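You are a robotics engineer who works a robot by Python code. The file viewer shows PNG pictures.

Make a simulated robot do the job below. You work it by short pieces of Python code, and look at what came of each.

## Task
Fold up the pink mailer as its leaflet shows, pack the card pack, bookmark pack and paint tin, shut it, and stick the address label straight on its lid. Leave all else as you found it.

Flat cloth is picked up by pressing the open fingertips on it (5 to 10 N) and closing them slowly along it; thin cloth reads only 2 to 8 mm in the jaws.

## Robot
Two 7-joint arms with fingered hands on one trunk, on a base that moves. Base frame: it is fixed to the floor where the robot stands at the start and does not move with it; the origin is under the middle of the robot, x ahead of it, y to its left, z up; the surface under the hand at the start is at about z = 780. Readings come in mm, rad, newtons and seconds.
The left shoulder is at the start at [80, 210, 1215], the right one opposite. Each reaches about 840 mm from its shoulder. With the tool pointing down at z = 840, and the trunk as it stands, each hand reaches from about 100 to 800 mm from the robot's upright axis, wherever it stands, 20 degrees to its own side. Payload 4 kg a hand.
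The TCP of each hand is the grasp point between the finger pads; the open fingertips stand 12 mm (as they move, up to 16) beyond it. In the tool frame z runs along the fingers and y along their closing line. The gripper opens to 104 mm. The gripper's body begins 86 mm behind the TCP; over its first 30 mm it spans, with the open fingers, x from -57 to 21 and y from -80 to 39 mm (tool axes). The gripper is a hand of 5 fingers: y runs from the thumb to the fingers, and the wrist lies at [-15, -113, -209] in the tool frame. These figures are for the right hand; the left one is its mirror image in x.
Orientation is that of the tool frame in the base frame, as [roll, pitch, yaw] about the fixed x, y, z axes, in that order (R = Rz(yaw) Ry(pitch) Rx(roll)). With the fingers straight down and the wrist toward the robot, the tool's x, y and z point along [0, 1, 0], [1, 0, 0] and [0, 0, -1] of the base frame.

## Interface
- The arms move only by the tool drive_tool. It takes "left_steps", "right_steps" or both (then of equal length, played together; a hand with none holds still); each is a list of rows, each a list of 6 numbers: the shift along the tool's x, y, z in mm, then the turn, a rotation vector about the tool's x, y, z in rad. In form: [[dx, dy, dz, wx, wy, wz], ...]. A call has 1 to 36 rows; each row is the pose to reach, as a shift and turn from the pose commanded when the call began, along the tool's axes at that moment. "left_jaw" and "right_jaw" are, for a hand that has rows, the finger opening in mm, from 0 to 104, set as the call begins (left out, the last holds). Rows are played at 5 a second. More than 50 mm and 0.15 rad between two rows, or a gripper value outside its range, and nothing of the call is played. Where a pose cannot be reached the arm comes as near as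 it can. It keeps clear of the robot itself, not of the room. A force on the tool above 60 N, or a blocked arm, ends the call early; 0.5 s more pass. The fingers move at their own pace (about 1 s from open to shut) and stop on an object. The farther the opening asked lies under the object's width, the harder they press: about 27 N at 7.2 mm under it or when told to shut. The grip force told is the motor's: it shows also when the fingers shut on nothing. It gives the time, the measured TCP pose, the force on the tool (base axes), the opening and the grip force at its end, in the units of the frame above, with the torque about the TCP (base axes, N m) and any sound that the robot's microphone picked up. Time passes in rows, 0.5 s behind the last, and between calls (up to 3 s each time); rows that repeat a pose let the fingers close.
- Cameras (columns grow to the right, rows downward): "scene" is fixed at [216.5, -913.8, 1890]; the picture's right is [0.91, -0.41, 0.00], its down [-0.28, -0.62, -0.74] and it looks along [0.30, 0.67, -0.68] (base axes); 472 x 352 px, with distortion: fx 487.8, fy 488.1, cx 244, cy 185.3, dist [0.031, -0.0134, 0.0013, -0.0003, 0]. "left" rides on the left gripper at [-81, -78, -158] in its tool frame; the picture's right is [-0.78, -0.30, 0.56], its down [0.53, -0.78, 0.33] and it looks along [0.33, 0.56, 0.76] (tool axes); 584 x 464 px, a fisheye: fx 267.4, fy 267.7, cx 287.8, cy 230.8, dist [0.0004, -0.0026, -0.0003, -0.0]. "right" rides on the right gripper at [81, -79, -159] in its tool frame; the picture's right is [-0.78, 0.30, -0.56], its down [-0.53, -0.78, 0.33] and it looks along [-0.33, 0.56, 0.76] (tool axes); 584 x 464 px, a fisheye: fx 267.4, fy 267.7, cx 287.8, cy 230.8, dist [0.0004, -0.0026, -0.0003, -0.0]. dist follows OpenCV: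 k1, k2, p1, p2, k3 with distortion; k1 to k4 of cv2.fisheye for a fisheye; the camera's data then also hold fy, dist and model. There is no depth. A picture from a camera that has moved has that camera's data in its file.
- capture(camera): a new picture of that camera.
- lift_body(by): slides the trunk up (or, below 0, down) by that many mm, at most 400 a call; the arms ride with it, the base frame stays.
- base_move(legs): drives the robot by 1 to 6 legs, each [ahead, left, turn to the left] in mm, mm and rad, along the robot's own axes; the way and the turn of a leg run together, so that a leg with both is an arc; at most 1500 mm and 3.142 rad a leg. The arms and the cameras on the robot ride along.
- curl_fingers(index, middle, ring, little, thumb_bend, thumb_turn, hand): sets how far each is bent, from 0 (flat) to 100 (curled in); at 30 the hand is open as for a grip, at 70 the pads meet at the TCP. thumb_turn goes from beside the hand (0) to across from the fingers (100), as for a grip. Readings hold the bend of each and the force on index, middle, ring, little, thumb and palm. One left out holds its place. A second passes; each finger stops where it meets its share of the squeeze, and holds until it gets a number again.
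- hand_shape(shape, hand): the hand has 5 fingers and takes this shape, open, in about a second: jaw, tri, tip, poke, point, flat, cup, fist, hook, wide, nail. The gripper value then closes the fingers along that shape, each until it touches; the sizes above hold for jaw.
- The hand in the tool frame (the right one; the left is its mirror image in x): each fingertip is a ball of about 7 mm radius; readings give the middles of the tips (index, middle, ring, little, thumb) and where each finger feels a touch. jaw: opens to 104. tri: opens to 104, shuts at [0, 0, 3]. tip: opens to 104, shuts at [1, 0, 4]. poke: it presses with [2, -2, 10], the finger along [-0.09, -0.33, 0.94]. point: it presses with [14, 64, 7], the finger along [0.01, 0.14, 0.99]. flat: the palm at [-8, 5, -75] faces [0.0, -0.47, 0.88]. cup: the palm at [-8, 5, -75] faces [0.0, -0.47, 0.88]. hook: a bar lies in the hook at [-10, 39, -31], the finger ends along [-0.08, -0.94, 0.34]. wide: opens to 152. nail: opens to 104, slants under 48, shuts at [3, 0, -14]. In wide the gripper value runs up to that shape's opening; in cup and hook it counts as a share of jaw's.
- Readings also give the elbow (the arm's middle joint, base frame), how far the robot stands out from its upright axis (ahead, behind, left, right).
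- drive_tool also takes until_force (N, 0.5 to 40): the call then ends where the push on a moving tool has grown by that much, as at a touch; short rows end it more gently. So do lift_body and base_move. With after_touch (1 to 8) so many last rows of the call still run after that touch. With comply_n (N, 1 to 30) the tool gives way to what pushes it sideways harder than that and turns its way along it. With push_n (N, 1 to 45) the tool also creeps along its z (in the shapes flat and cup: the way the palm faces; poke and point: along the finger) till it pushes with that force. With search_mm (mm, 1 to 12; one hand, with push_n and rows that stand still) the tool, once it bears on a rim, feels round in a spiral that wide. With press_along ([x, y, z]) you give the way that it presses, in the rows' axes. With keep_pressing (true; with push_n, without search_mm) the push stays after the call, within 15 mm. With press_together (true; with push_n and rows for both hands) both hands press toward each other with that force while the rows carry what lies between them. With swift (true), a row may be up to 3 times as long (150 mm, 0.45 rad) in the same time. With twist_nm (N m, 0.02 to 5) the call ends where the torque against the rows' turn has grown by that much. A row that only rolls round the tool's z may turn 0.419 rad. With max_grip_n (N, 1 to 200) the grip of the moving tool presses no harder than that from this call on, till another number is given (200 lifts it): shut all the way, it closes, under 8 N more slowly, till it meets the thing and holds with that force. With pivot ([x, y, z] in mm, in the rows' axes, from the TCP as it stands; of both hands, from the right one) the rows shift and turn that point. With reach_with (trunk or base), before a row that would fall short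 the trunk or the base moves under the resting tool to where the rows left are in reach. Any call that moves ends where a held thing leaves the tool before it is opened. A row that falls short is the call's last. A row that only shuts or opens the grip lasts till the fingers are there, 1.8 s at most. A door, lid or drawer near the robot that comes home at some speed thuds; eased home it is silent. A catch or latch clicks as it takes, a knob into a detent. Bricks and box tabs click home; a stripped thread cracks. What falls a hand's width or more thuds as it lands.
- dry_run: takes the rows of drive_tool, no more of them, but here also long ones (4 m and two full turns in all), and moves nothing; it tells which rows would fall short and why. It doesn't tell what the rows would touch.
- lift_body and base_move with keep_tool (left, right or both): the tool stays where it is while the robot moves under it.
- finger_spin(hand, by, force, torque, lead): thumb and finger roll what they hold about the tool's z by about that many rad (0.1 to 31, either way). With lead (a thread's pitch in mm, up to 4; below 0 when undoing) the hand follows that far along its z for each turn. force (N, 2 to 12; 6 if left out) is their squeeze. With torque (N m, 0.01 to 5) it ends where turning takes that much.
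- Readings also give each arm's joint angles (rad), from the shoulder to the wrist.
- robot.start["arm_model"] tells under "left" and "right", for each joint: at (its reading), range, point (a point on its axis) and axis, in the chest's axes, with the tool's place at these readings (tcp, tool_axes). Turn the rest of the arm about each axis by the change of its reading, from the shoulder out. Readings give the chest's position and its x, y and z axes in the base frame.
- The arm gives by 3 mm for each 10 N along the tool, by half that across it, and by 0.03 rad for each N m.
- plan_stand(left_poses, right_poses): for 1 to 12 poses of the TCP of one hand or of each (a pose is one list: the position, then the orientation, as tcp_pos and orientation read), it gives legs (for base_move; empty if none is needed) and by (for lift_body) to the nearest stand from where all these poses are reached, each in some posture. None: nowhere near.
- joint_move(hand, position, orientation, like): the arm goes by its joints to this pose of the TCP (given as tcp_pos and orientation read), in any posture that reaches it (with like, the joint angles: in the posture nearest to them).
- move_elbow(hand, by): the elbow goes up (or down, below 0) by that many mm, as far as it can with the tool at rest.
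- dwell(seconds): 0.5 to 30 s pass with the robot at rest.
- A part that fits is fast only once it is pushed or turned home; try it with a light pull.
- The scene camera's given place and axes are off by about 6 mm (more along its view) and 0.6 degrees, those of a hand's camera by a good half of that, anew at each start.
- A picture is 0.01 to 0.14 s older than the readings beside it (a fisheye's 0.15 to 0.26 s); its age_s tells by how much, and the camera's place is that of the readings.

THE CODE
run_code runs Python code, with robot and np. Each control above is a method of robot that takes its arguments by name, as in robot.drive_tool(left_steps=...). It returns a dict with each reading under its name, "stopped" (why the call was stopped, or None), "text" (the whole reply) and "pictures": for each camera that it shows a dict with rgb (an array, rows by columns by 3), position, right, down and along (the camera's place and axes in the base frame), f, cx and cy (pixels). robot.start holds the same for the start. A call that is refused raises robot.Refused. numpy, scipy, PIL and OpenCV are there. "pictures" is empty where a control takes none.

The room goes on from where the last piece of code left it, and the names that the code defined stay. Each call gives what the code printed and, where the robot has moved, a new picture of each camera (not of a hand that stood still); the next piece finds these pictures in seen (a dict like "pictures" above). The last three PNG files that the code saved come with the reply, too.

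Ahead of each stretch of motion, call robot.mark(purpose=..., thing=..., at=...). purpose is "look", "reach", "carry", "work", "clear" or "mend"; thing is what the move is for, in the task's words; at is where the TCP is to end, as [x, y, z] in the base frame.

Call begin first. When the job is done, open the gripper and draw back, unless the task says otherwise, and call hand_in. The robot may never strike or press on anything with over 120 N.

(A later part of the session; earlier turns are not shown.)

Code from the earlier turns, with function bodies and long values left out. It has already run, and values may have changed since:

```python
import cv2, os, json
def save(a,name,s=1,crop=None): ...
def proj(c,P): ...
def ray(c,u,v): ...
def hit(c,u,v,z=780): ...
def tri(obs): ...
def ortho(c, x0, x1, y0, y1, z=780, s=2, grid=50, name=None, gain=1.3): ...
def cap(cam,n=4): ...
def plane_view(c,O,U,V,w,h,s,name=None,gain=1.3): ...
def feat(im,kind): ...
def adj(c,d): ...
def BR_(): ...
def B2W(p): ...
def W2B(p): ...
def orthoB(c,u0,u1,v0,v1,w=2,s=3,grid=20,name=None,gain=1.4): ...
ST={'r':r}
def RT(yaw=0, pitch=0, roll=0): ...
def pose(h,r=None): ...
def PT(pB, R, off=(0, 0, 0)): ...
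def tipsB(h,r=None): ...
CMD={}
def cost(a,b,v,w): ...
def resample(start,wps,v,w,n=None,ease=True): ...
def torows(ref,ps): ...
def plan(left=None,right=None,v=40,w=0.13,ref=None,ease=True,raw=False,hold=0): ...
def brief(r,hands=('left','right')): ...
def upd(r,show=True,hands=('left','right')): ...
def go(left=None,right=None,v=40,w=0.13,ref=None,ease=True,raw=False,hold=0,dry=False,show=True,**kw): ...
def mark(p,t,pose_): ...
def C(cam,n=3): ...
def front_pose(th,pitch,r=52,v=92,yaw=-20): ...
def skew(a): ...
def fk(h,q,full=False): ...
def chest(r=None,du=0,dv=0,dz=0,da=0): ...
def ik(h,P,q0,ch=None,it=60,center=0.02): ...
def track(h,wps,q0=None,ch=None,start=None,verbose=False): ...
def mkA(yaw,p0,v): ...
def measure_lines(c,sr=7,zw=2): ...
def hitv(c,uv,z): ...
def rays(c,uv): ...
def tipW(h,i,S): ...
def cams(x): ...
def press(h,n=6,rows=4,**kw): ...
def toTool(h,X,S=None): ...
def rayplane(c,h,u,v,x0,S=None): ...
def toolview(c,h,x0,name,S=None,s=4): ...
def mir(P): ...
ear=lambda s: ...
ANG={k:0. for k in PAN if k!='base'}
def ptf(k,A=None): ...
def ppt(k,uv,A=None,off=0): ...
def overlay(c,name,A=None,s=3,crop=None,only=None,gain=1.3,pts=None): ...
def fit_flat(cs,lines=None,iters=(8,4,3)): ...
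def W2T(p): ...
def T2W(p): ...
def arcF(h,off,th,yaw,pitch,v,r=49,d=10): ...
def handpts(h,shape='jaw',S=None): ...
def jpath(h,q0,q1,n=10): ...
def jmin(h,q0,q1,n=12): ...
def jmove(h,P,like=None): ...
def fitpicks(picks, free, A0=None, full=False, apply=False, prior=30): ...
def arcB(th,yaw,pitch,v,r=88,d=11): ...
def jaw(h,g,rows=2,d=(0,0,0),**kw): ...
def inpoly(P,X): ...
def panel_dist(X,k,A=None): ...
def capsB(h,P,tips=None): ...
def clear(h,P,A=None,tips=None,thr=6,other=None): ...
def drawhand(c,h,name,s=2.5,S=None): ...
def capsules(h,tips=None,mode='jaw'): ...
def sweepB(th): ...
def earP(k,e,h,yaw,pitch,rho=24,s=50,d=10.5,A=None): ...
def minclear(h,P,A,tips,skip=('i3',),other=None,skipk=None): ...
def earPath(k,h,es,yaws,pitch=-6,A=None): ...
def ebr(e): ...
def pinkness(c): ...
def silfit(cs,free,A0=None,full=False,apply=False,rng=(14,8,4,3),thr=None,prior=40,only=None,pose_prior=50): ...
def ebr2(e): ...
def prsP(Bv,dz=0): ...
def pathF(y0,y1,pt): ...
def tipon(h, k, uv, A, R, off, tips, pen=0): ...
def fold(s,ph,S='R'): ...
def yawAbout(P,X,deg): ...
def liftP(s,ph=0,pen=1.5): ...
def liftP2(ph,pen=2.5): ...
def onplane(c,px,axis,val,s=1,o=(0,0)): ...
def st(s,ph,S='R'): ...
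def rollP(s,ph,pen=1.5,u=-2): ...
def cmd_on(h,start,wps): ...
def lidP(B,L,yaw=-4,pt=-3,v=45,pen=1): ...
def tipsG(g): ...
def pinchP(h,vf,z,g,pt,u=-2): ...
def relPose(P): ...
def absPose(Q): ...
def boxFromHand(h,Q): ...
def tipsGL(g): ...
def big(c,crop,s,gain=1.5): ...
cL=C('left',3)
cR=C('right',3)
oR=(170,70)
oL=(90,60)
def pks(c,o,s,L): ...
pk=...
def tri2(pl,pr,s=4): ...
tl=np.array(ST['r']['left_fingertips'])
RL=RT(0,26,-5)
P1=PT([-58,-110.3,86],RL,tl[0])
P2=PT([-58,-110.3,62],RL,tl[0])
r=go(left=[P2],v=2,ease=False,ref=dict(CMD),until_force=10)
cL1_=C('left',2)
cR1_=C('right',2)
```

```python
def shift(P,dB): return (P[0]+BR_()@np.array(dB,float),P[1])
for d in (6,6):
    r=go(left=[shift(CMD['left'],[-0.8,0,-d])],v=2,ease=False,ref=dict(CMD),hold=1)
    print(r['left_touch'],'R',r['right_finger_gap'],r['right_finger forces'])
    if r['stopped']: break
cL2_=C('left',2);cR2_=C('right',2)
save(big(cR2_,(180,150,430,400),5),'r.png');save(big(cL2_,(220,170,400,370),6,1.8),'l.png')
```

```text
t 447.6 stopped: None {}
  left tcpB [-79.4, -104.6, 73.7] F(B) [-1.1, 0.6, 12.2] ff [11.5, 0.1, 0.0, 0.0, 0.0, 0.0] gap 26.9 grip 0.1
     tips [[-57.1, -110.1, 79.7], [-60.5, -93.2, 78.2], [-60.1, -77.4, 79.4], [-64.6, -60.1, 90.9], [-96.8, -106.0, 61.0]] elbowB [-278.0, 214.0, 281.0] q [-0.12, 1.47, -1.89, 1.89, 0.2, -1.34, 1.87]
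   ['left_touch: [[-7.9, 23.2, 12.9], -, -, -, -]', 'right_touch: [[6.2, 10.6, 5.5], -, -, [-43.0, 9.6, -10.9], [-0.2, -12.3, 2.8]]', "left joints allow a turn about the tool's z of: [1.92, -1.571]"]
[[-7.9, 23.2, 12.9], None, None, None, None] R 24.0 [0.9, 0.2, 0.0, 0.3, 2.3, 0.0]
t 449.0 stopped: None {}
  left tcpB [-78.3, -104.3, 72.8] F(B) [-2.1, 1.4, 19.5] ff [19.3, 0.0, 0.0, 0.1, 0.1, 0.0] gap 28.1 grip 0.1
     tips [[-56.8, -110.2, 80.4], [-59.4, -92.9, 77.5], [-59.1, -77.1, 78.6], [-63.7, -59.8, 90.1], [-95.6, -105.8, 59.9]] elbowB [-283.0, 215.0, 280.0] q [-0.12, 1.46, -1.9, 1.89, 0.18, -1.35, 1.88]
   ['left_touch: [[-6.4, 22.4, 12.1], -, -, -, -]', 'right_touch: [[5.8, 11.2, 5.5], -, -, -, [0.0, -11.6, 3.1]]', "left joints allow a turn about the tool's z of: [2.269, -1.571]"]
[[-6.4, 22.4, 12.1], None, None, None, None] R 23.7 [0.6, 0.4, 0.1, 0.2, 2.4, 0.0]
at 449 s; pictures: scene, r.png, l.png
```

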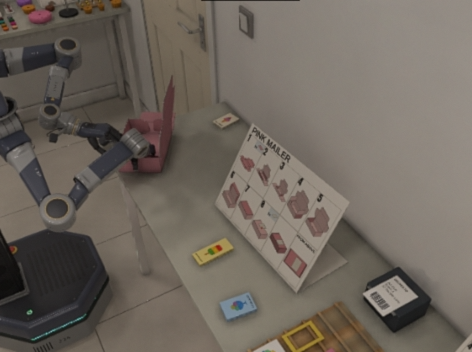

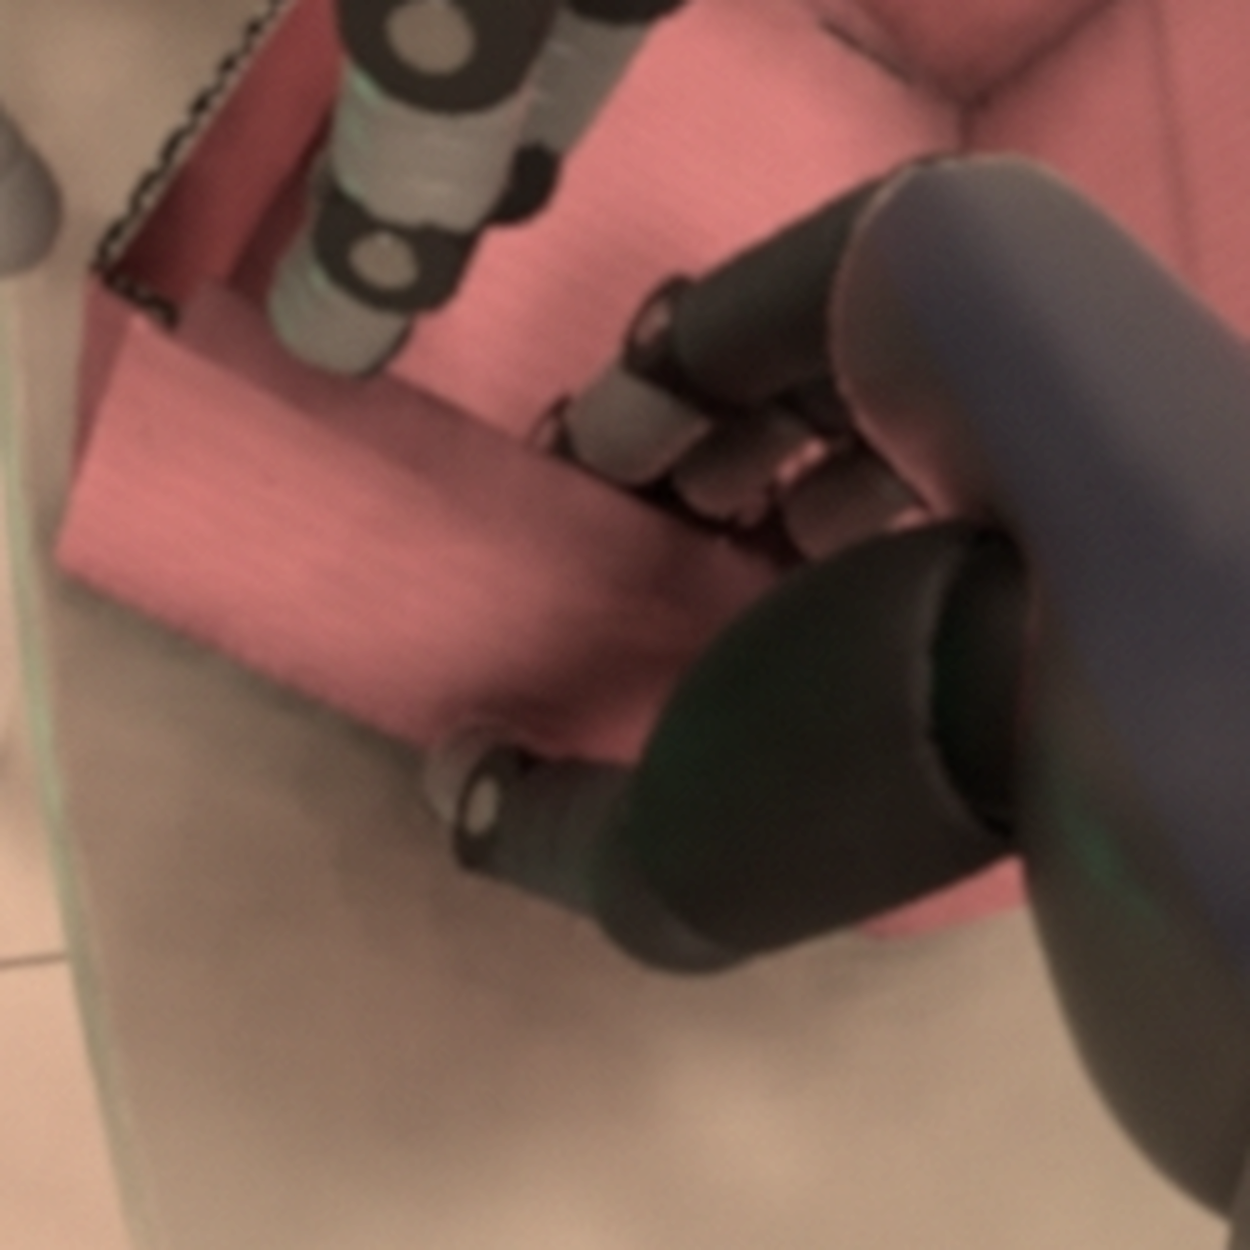

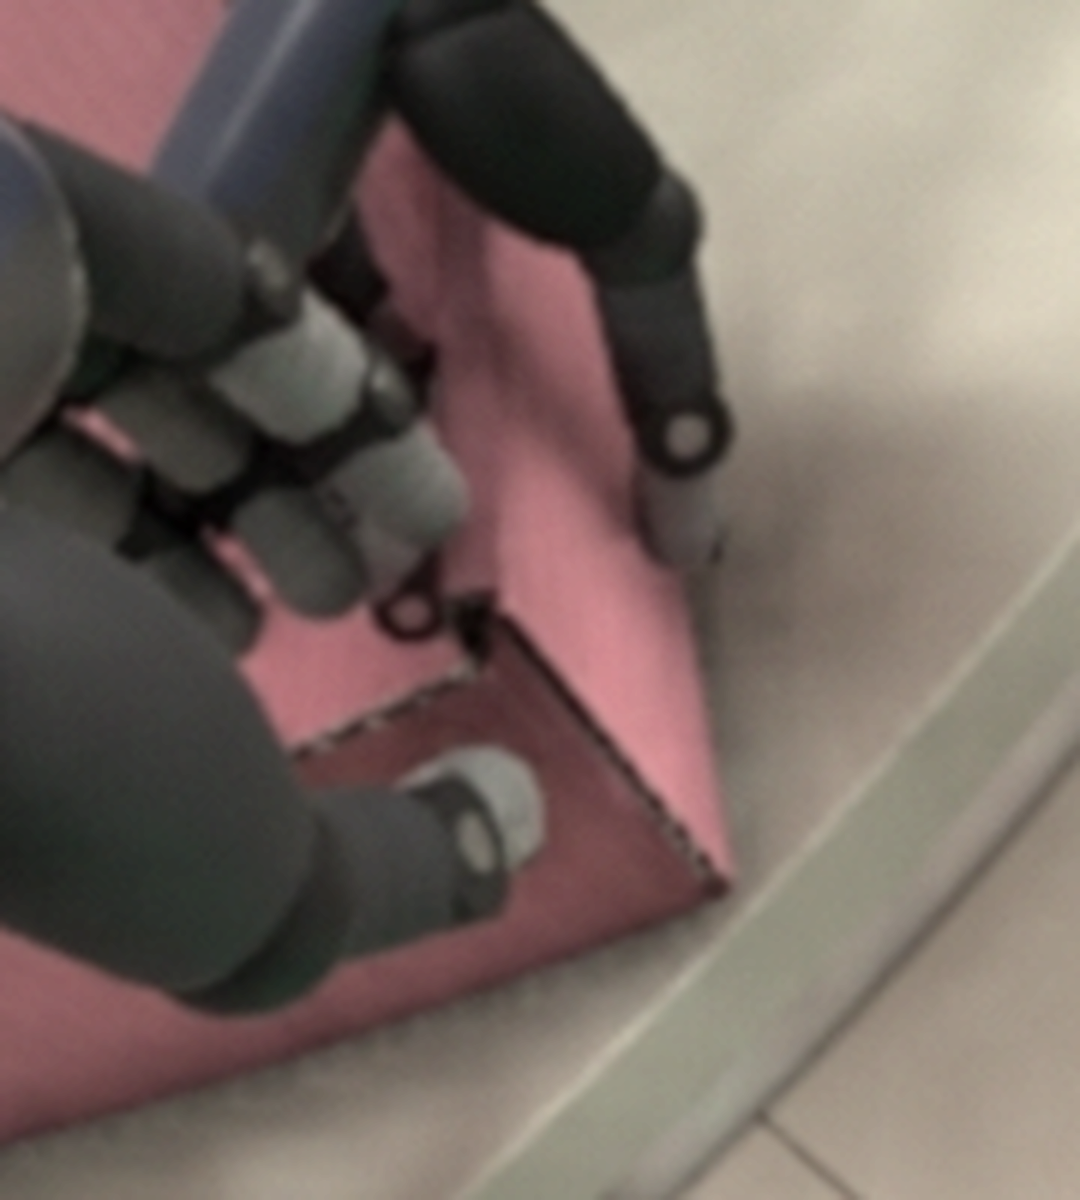

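```python
mark('work','inner flap of the right wall: sweep tabs into the slots',shift(CMD['right'],[0,-7,0]))
def line(r):
    t=tipsB('right',r);l=tipsB('left',r)
    print(r['clock'],str(r['stopped'])[:30],'gap',r['right_finger_gap'],'ff',r['right_finger forces'],'idx',t[0].round(1),'mid',t[1].round(1),'th',t[4].round(1),'FR',(np.array(r['right_contact_force'])@BR_()).round(1),'| L',l[0].round(1),r['left_finger forces'][0],(np.array(r['left_contact_force'])@BR_()).round(1),{k:r[k] for k in r if 'sound' in k or 'heard' in k})
for g,d in ((19,2),(15.5,1.7),(12,1.7),(8.5,1.2)):
    r=go(right=[shift(CMD['right'],[0,-d,0])],v=2,ease=False,ref=dict(CMD),right_jaw=g,max_grip_n=200,hold=2,show=False);line(r)
    if r['stopped'] or any('sound' in k or 'heard' in k for k in r): break
print(r['text'])
cL3_=C('left',2);cR3_=C('right',2)
save(big(cR3_,(180,150,430,400),5),'r.png');save(big(cL3_,(220,170,400,370),6,1.8),'l.png')
```

```text
451.3 stopped in row 3 (right hand): gap 16.7 ff [0.0, 0.5, 0.4, 0.1, 0.1, 0.0] idx [-13.5 -89.5  21.5] mid [  3.7 -89.5  17.4] th [  -8.3 -124.5   18.6] FR [-0.1  0.9  0.1] | L [ -63.3 -107.7   79.7] 5.5 [ 1.5 -1.   5.2] {}
clock: 451.3
left_tcp_pos: [352.5, 473.3, 855.2]
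left_orientation: [2.649, 0.1, 1.116]
left_contact_force: [0.9, -1.6, 5.2]
left_mean force: [0.58, 1.7, 19.58]
left_torque: [-0.12, -0.07, -0.02]
left_finger_gap: 26.9
left_grasp_force: 0.0
left_shape: jaw
left_bend: [67.0, 60.0, 60.0, 60.0, 59.0, 100.0]
left_finger forces: [5.5, 0.1, 0.1, 0.0, 0.3, 0.0]
left_fingertips: [[-5.8, 14.1, 2.5], [11.0, 19.4, 3.7], [26.6, 20.9, 1.5], [42.7, 22.9, -12.2], [0.7, -21.8, 3.0]]
left_touch: [[-7.5, 13.7, 10.5], -, -, -, -]
left_joint angles: [-0.113, 1.456, -1.895, 1.888, 0.169, -1.351, 1.878]
left_elbow: [310.1, 850.1, 1061.3]
right_tcp_pos: [413.0, 438.4, 802.9]
right_orientation: [3.075, -0.17, 2.666]
right_contact_force: [0.3, 0.9, 0.1]
right_mean force: [-0.59, -0.57, -0.14]
right_torque: [0.02, 0.0, -0.01]
right_finger_gap: 16.7
right_grasp_force: 0.1
right_shape: jaw
right_bend: [62.0, 62.0, 63.0, 63.0, 64.0, 100.0]
right_finger forces: [0.0, 0.5, 0.4, 0.1, 0.1, 0.0]
right_fingertips: [[6.3, 17.3, 3.2], [-11.3, 17.6, 4.3], [-28.3, 17.2, 0.1], [-42.3, 18.5, -12.3], [0.1, -17.6, 2.7]]
right_touch: [-, [-12.0, 10.9, 5.6], -, -, -]
right_joint angles: [1.276, 1.038, -1.41, 1.679, 1.611, -1.292, -0.649]
right_elbow: [135.3, 172.4, 930.6]
right joints allow a turn about the tool's z of: [3.142, -2.618]
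trunk travel left (down, up): [-463.0, 377.0]
robot x, y, heading: [-52.4, 613.5, 0.097]
stands out: [513.0, 270.0, 280.0, 535.0]
chest position: [-45.2, 615.0, 1087.7]
chest axes: [[0.9948, 0.1019, -0.0022], [-0.1019, 0.9948, 0.0012], [0.0023, -0.0009, 1.0]]
stopped in row 3 (right hand): the held thing left the tool; the commanded pose is now the measured one
at 451 s; pictures: scene, right, r.png, l.png
```

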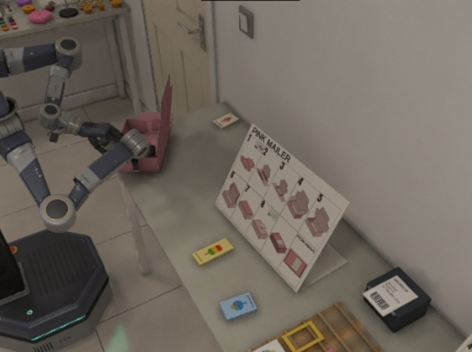

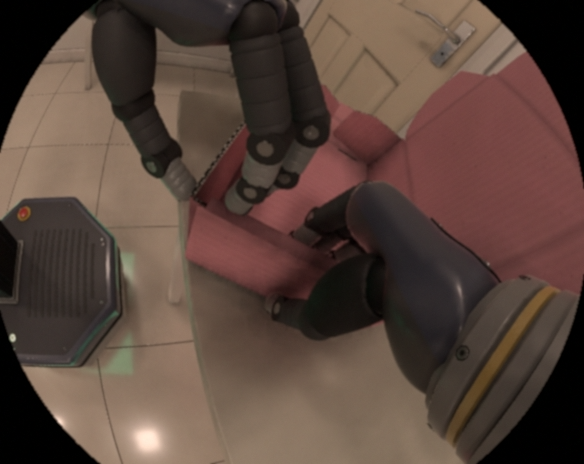

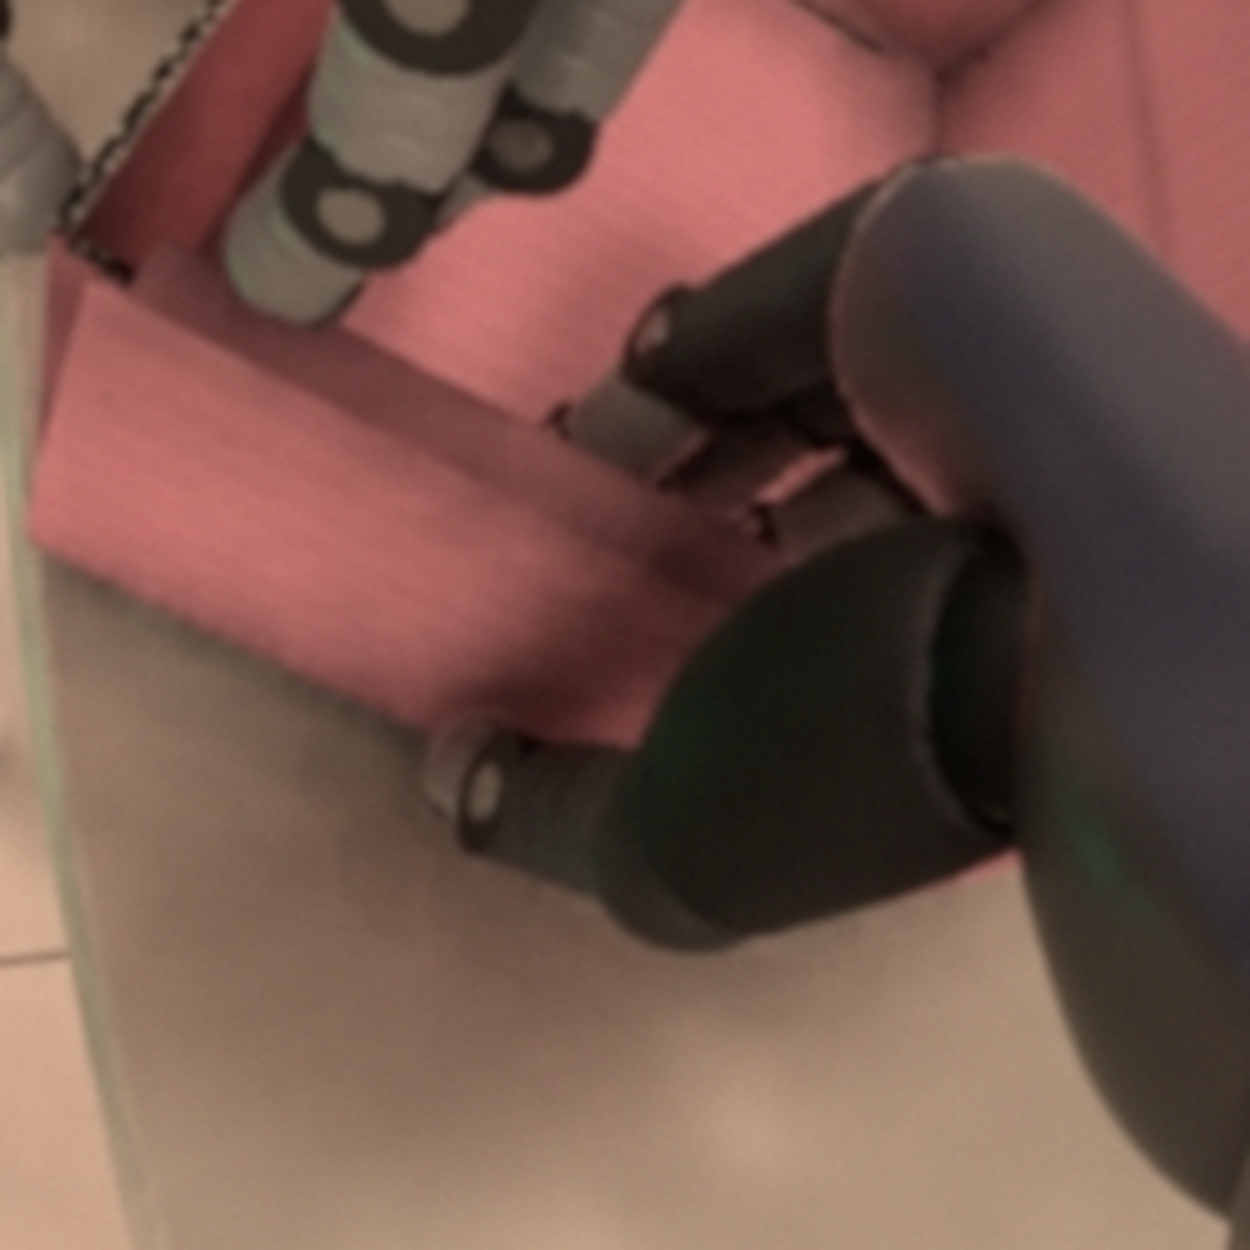

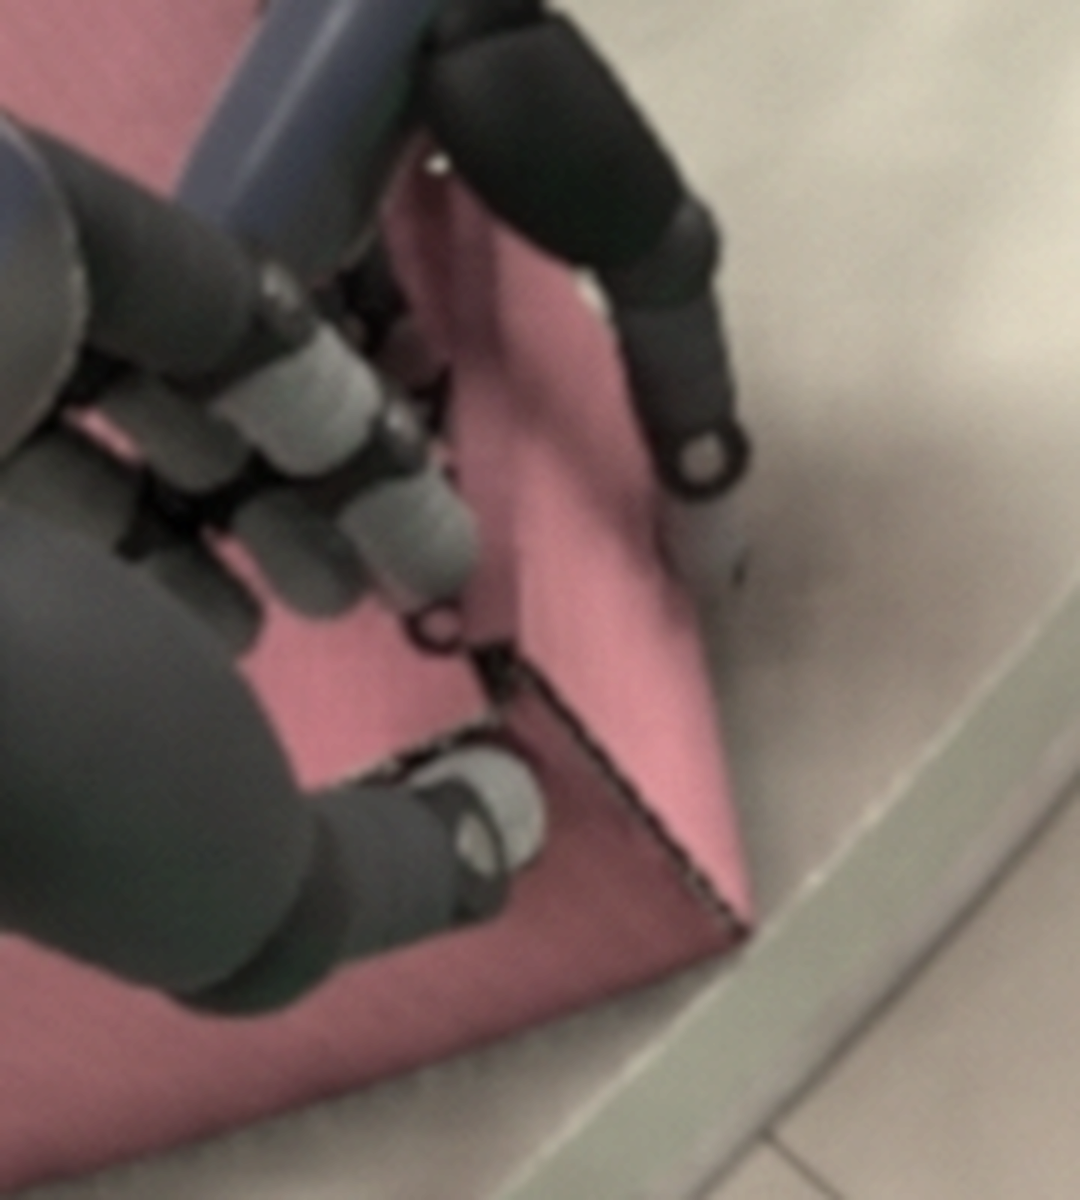

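```python
cL=C('left',4);cR=C('right',4)
pk=pks(cR,(180,150),5,[('base',(-74.4,-116),(32,528)),('base',(74.4,112.5),(938,80)),('F',(-141.4,-112.5),(58,228)),('sR',(-74.6,-183.5),(93,280))])+\
   pks(cL,(220,170),6,[('base',(-74.4,-116),(750,932)),('sR',(-74.6,-183.5),(519,642))])
A,R,t=fitpicks(pk,['F','sR'],apply=True)
ANG.update({'rR':86,'iR':86})
print(tipsB('right').round(1).tolist(),tipsB('left').round(1).tolist())
overlay(cR,'r.png',s=5,crop=(180,150,430,400));overlay(cL,'l.png',s=3,crop=(90,50,400,400))
```

```text
pose [-5.1 -0.7  0.2] {'F': np.float64(84.1), 'sR': np.float64(88.7)} res [[-0.3, -0.1], [-0.2, 0.1], [0.4, -1.7], [0.5, -0.6], [3.0, -1.1], [5.2, 0.2]]
[[-8.7, -88.7, 21.5], [8.4, -88.8, 17.4], [25.9, -89.9, 18.6], [41.8, -89.8, 28.6], [-3.8, -123.7, 18.6]] [[-58.7, -106.8, 79.7], [-53.4, -89.9, 79.5], [-53.1, -74.1, 80.6], [-57.7, -56.8, 91.9], [-90.1, -102.0, 61.7]]
at 451 s; pictures: r.png, l.png
```

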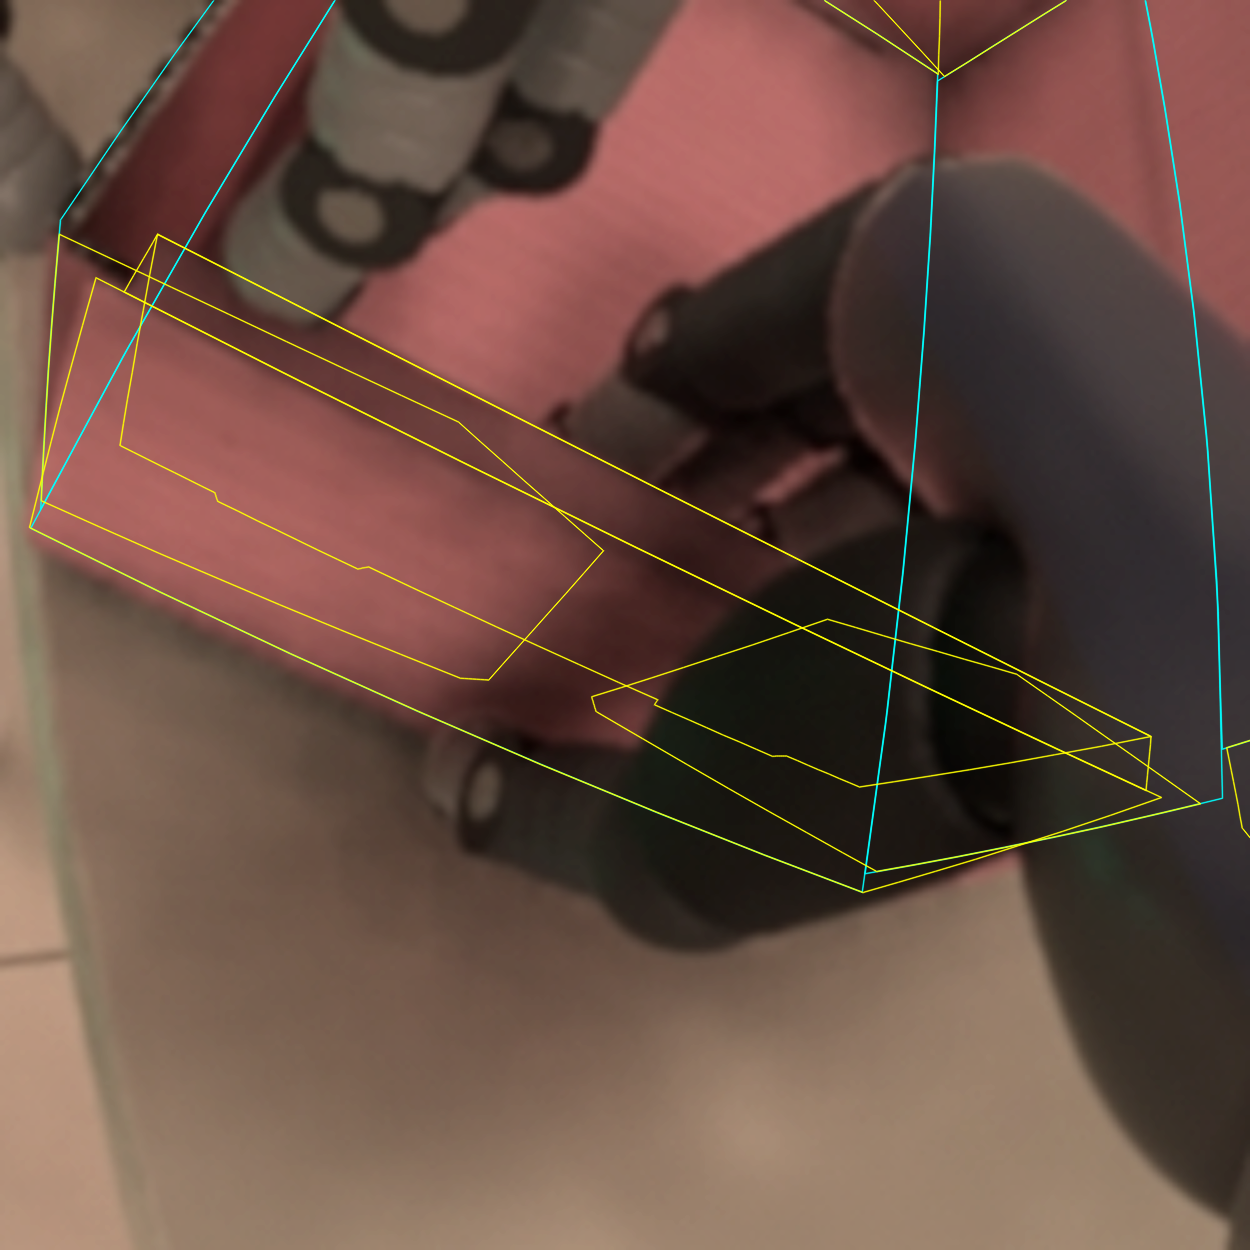

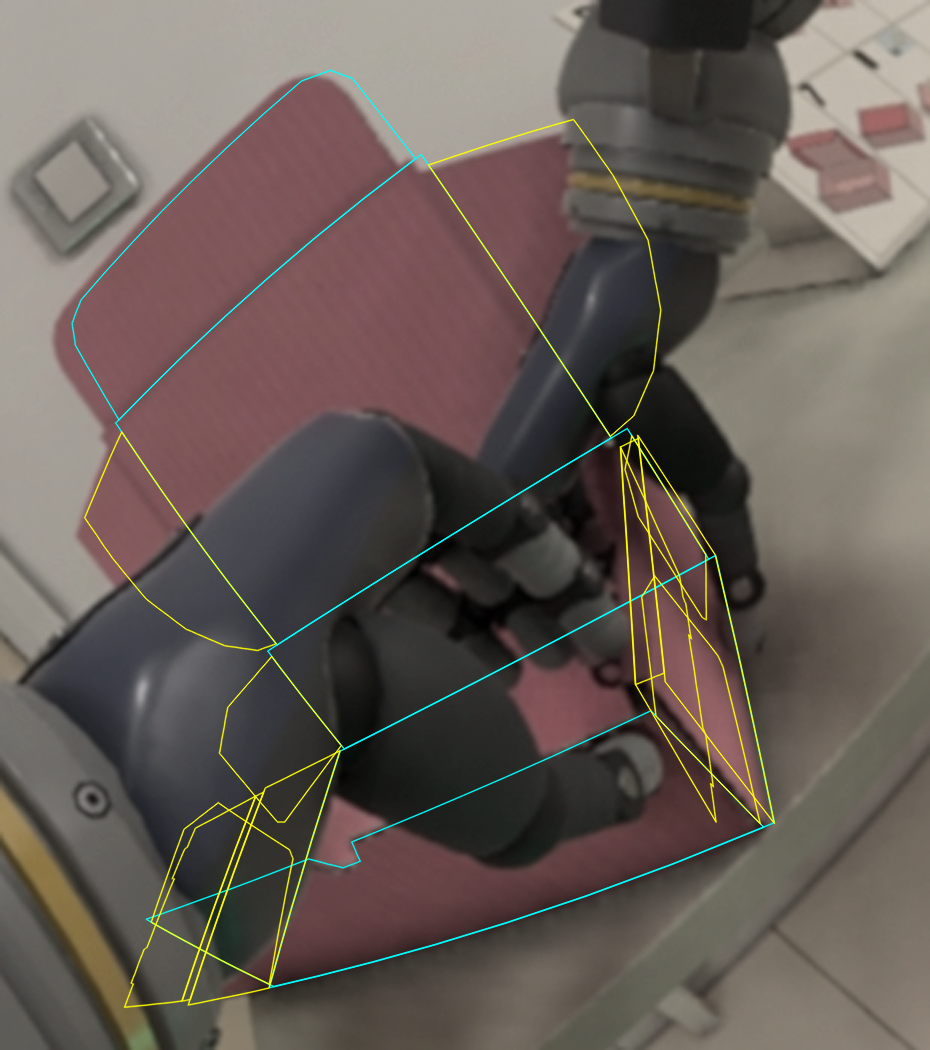

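```python
CMD['left']=pose('left');CMD['right']=pose('right')
r=go(left=[shift(CMD['left'],[1.5,-0.7,-7])],v=2.5,ease=False,ref=dict(CMD),hold=0,show=False);line(r)
for g,d in ((15.5,1.7),(12,1.7),(8.5,1.7),(5,1)):
    r=go(right=[shift(CMD['right'],[0,-d,0])],v=2,ease=False,ref=dict(CMD),right_jaw=g,hold=1,show=False);line(r)
    if r['stopped'] or any('sound' in k or 'heard' in k for k in r): break
print([l for l in r['text'].split('\n') if not l.startswith(('left_','right_'))])
cL3_=C('left',2);cR3_=C('right',2)
save(big(cR3_,(180,150,430,400),5),'r.png');save(big(cL3_,(220,170,400,370),6,1.8),'l.png')
```

```text
452.0 stopped in row 1 (right hand): gap 17.7 ff [0.0, 0.7, 0.3, 0.0, 0.3, 0.0] idx [ -9.1 -89.   20.2] mid [  9.4 -89.4  18. ] th [  -3.7 -123.7   18.6] FR [ 0.  -0.5  0.7] | L [ -57.2 -109.    78.9] 0.0 [0.2 0.7 0.5] {}
452.9 None gap 13.0 ff [3.0, 0.3, 0.9, 0.3, 4.6, 0.1] idx [ -6.9 -96.5  20.9] mid [ 10.1 -94.1  17.7] th [  -1.9 -116.4   20.8] FR [-0.3 -0.3  0.4] | L [ -51.6 -107.5   81.2] 0.1 [ 0.4 -0.2  1. ] {}
454.5 None gap 9.1 ff [0.9, 0.0, 0.2, 0.0, 1.1, 0.0] idx [ -8.4 -98.8  20.4] mid [  8.2 -97.9  18.4] th [  -3.8 -121.9   18.2] FR [ 0.5 -0.2 -0.1] | L [ -51.6 -107.6   81. ] 0.0 [-0.3  0.2 -0.4] {}
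455.4 None gap 6.8 ff [0.6, 0.8, 0.1, 0.1, 0.8, 0.0] idx [ -10.4 -100.9   21.5] mid [   7.  -100.5   18.5] th [  -5.8 -124.6   18.3] FR [-0.3  0.9  1.1] | L [ -51.7 -107.6   81.1] 0.1 [-0.4 -0.6 -0.4] {}
456.2 None gap 4.8 ff [1.1, 0.8, 0.3, 0.0, 1.7, 0.1] idx [  -9.8 -103.8   20.8] mid [   7.7 -104.    18.3] th [  -4.6 -125.6   19.6] FR [0.7 0.4 0.2] | L [ -51.7 -107.5   81.1] 0.0 [-0.3 -1.   0.1] {}
['clock: 456.2', "right joints allow a turn about the tool's z of: [3.142, -2.618]", 'trunk travel left (down, up): [-463.0, 377.0]', 'robot x, y, heading: [-52.4, 613.5, 0.099]', 'stands out: [510.0, 270.0, 280.0, 535.0]', 'chest position: [-45.0, 614.9, 1087.8]', 'chest axes: [[0.9948, 0.102, -0.0023], [-0.102, 0.9948, 0.0013], [0.0025, -0.001, 1.0]]']
at 456 s; pictures: scene, right, r.png, l.png
```

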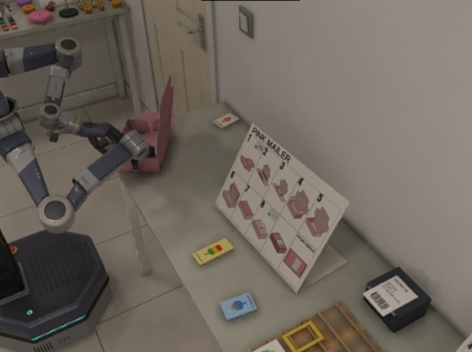

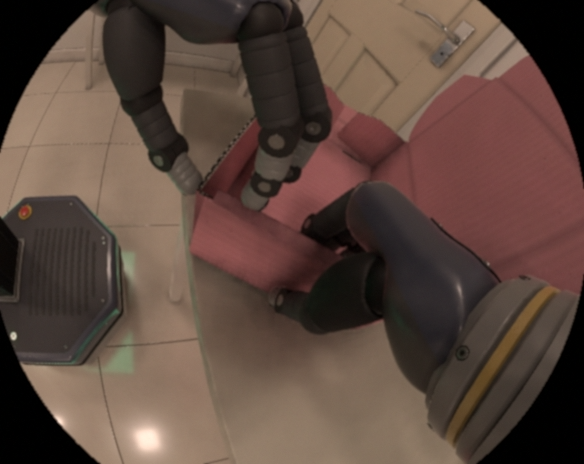

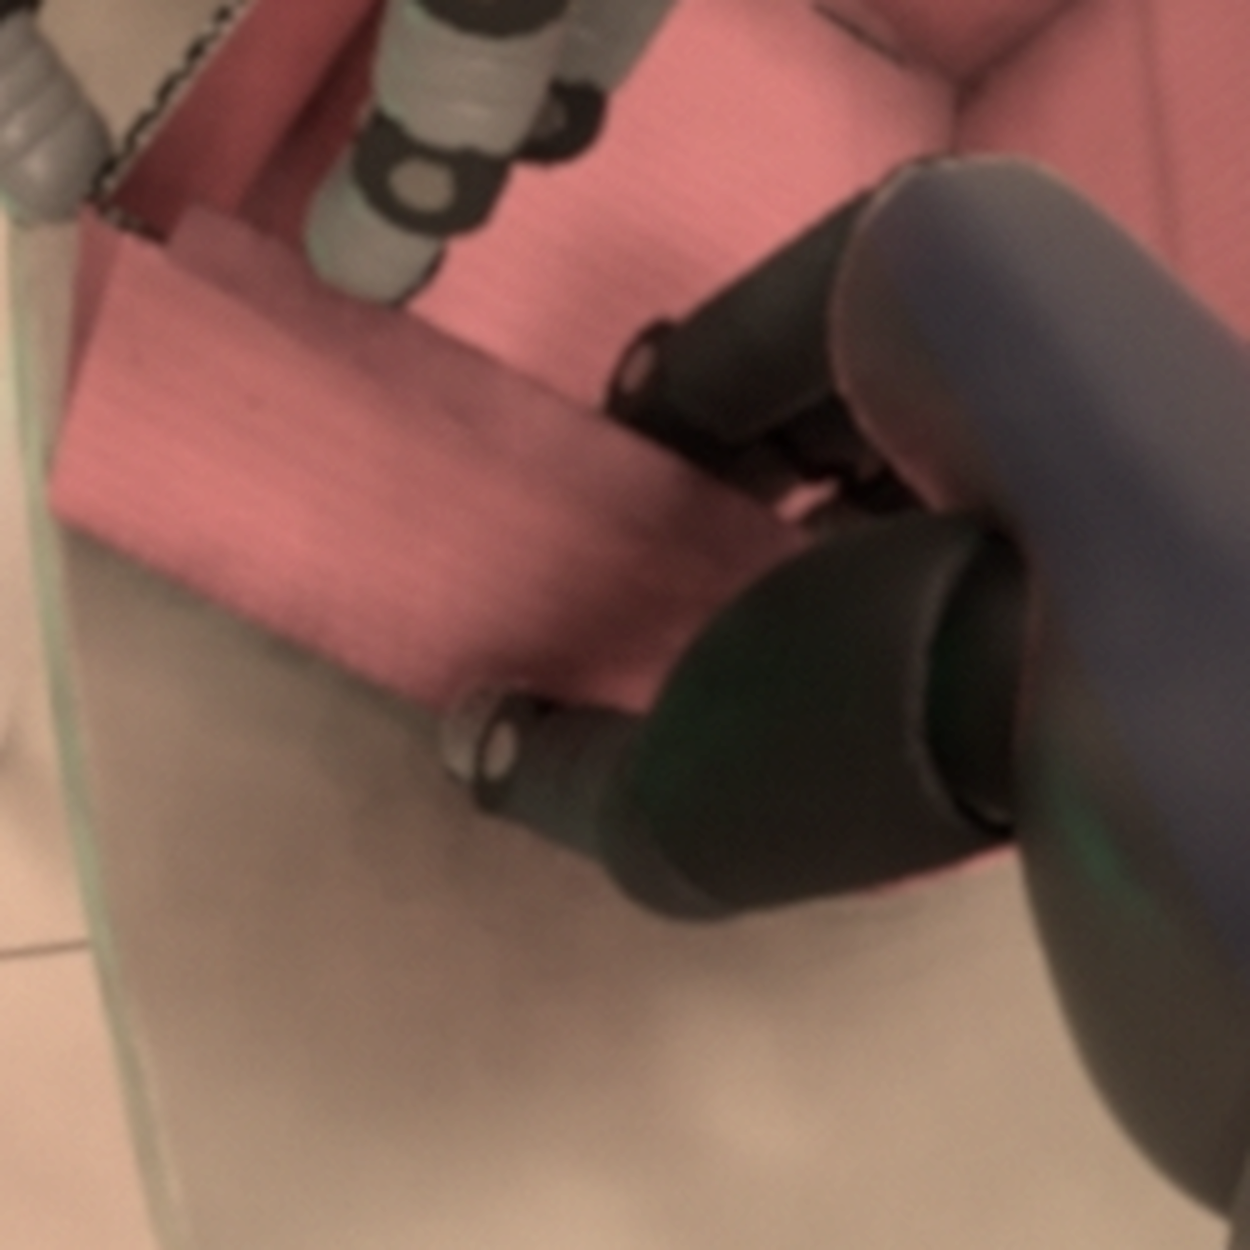

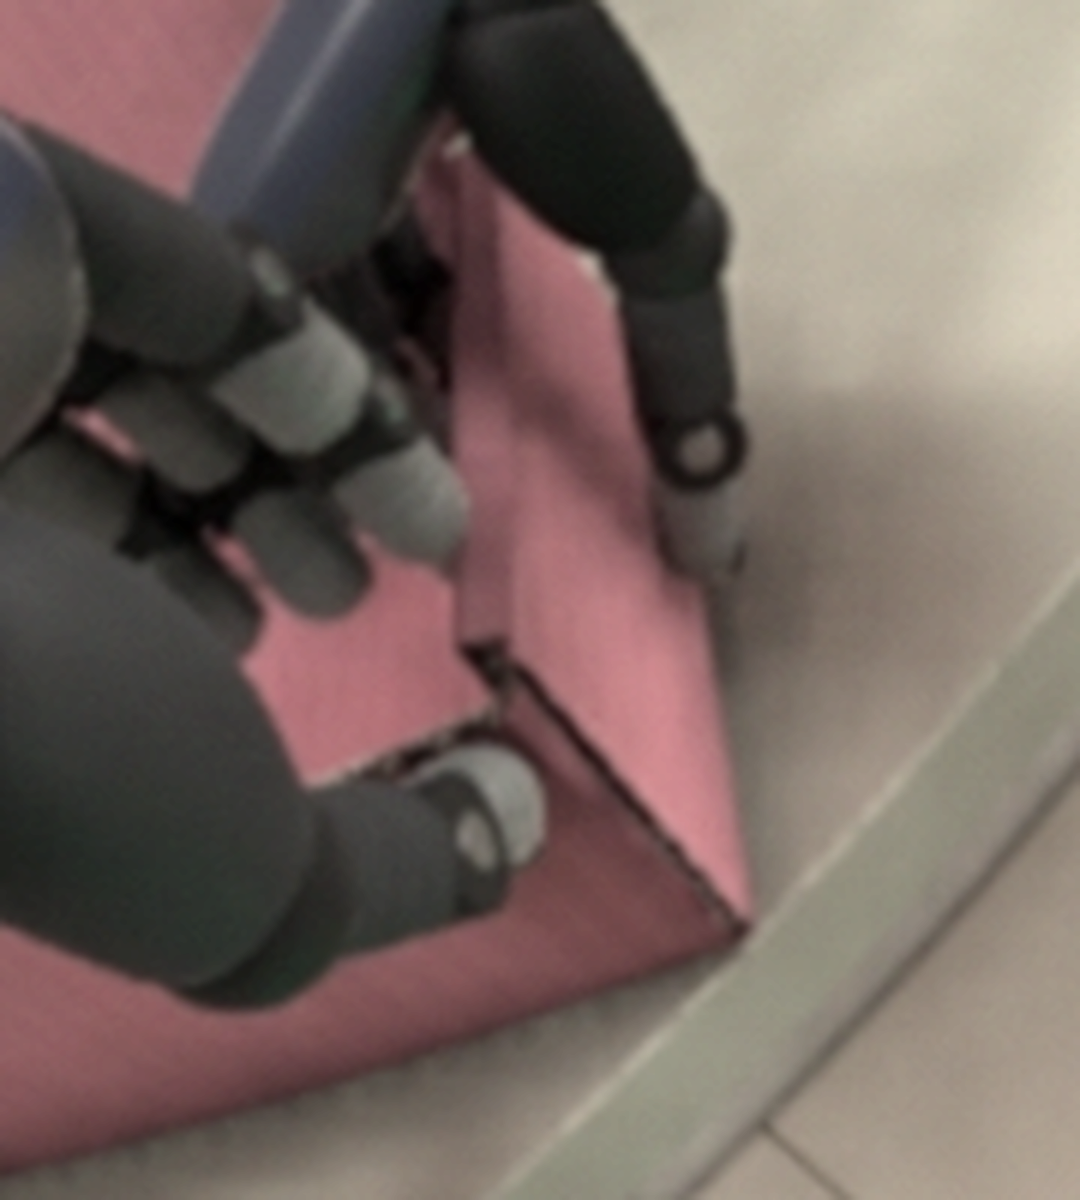

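```python
cL=C('left',6);cR=C('right',6)
tl_=tipsB('left');tr_=tipsB('right');print(tl_.round(1).tolist(),tr_.round(1).tolist())
def dots(c,crop,s,pts,gain=1.7,rad=7):
    im=big(c,crop,s,gain)
    for X in pts:
        W=B2W(X);uv=(proj(c,W)-crop[:2]+.5)*s-.5;d=np.linalg.norm(W-np.array(c['position']))
        cv2.circle(im,tuple(np.round(uv).astype(int).tolist()),max(2,int(rad*267/d*s)),(0,255,0),1)
    return im
save(dots(cL,(260,200,370,340),9,[tl_[0],tl_[1],tl_[4],tr_[4]]),'l.png');save(dots(cR,(180,160,320,320),8,[tl_[0],tl_[4],tr_[4]],1.5),'r.png')
```

```text
[[-51.7, -107.5, 81.1], [-52.6, -90.2, 79.8], [-52.2, -74.5, 80.9], [-56.8, -57.1, 92.3], [-88.5, -102.9, 62.3]] [[-9.8, -103.8, 20.8], [7.7, -104.0, 18.3], [23.8, -104.3, 19.2], [40.8, -103.9, 28.8], [-4.6, -125.6, 19.6]]
at 456 s; pictures: l.png, r.png
```

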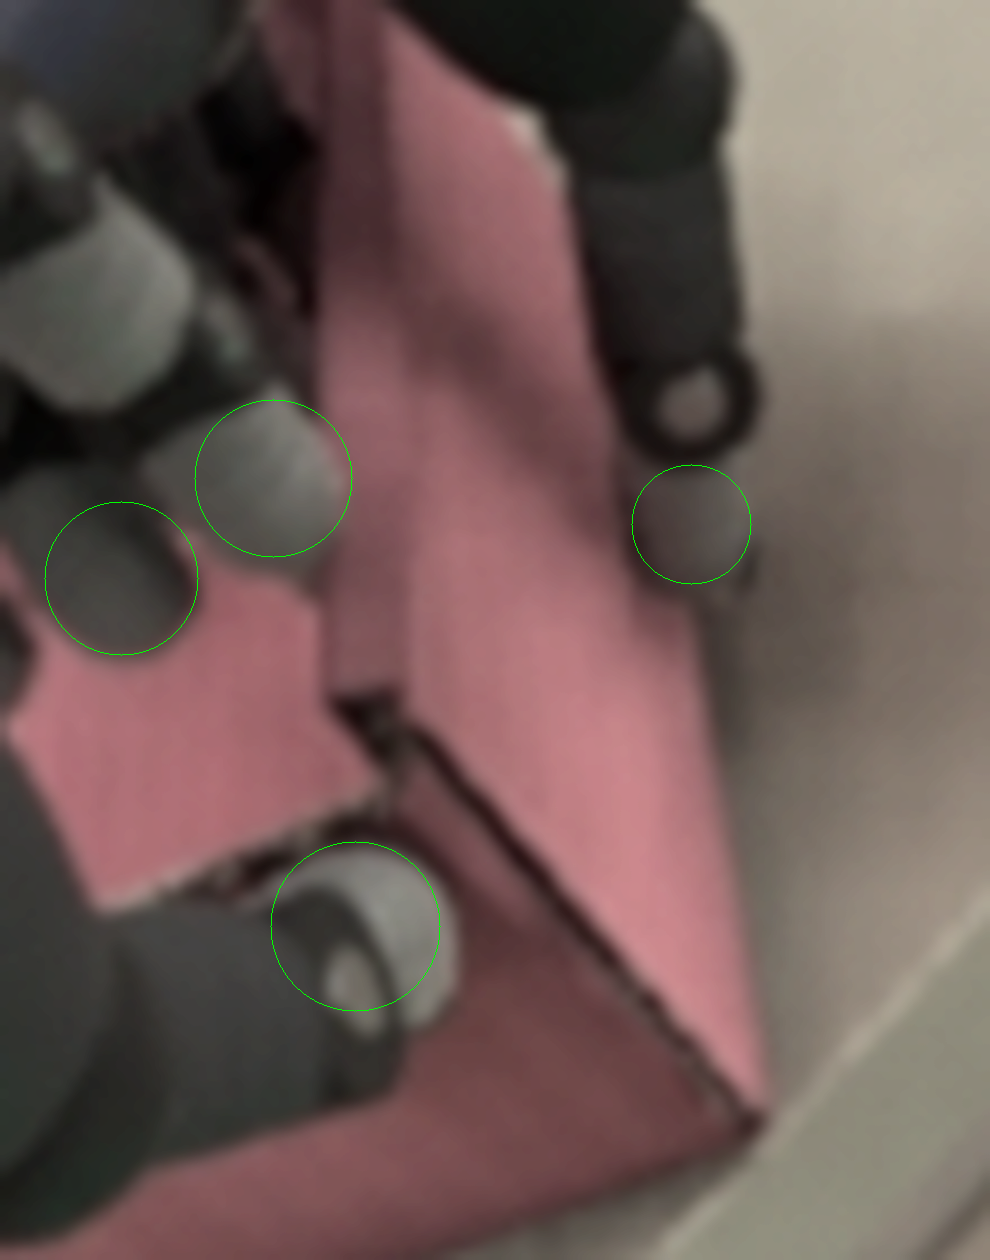

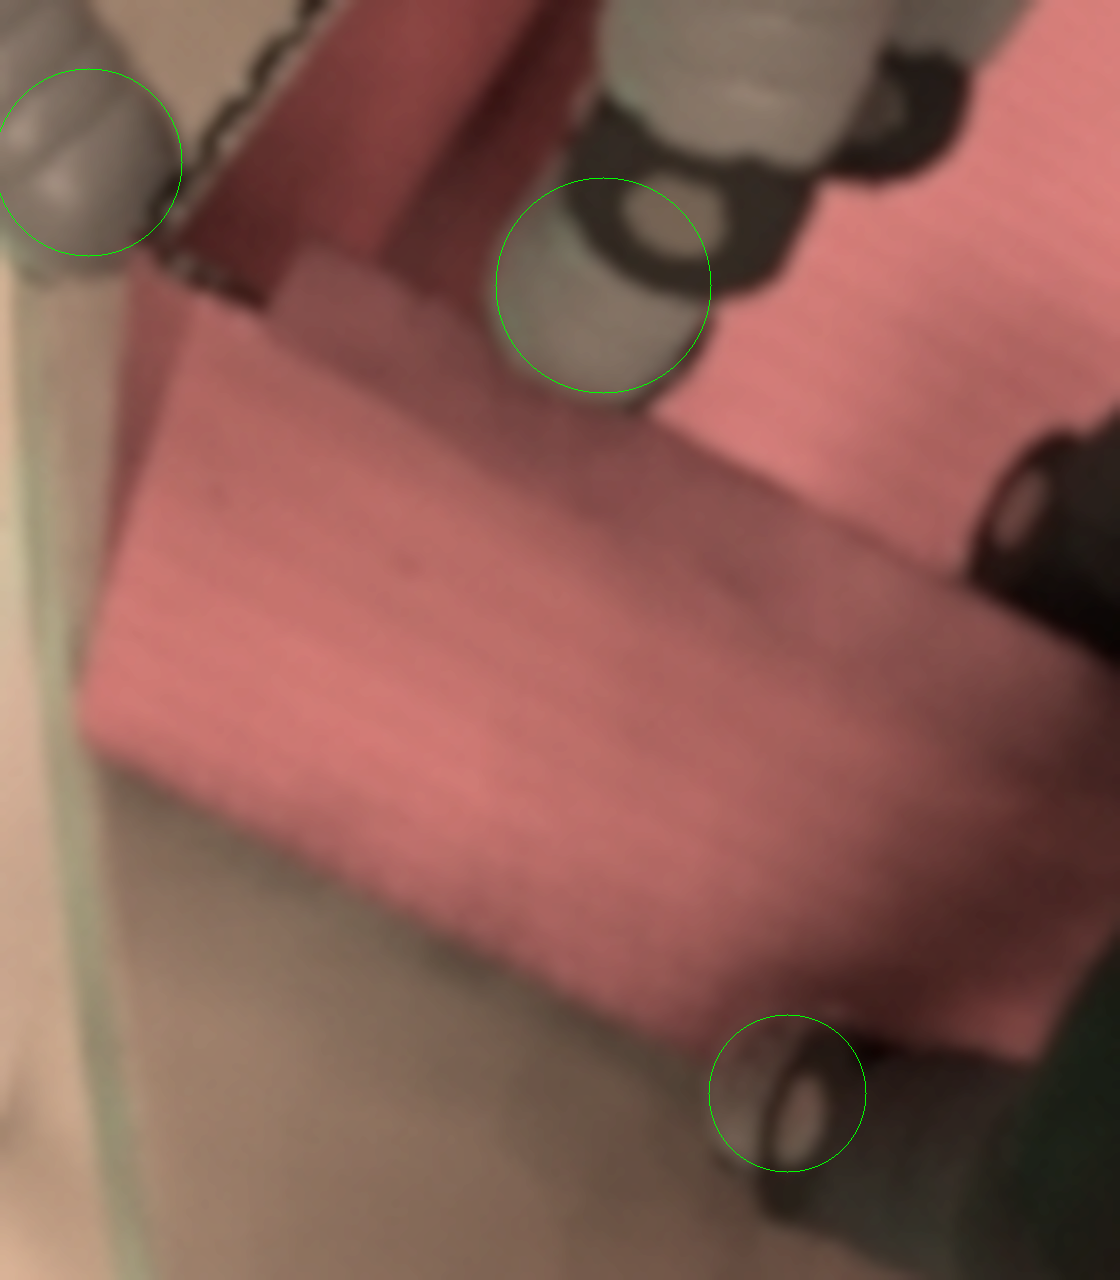

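```python
def t2(pl,pr,oL=(260,200),sL=9,oR=(180,160),sR=8):
    a=(np.array(pl)+.5)/sL-.5+oL;b=(np.array(pr)+.5)/sR-.5+oR;X,e=tri([(cL,*a),(cR,*b)]);return W2B(X).round(1),e
for n,pl,pr in [('strip inner',(328,698),(312,238)),('strip outer',(403,688),(265,320)),('wall top',(410,725),(200,300)),('base corner',(768,1112),(80,725)),('front top',(388,795),(150,245))]:
    print(n,*t2(pl,pr))
```

```text
strip inner [ -70.4 -106.3   70.6] [array([0.2, 0.1]), array([ 0.2, -0.2])]
strip outer [ -70.5 -112.2   68.1] [array([0.3, 0.1]), array([ 0.3, -0.4])]
wall top [ -75.1 -112.7   67.7] [array([0.6, 0.1]), array([ 0.5, -0.7])]
base corner [ -74.2 -114.3    1.9] [array([-0.,  0.]), array([0. , 0.1])]
front top [ -80.4 -109.4   66.3] [array([0.7, 0.1]), array([ 0.5, -0.7])]
at 456 s; pictures: none, as the robot has not moved
```

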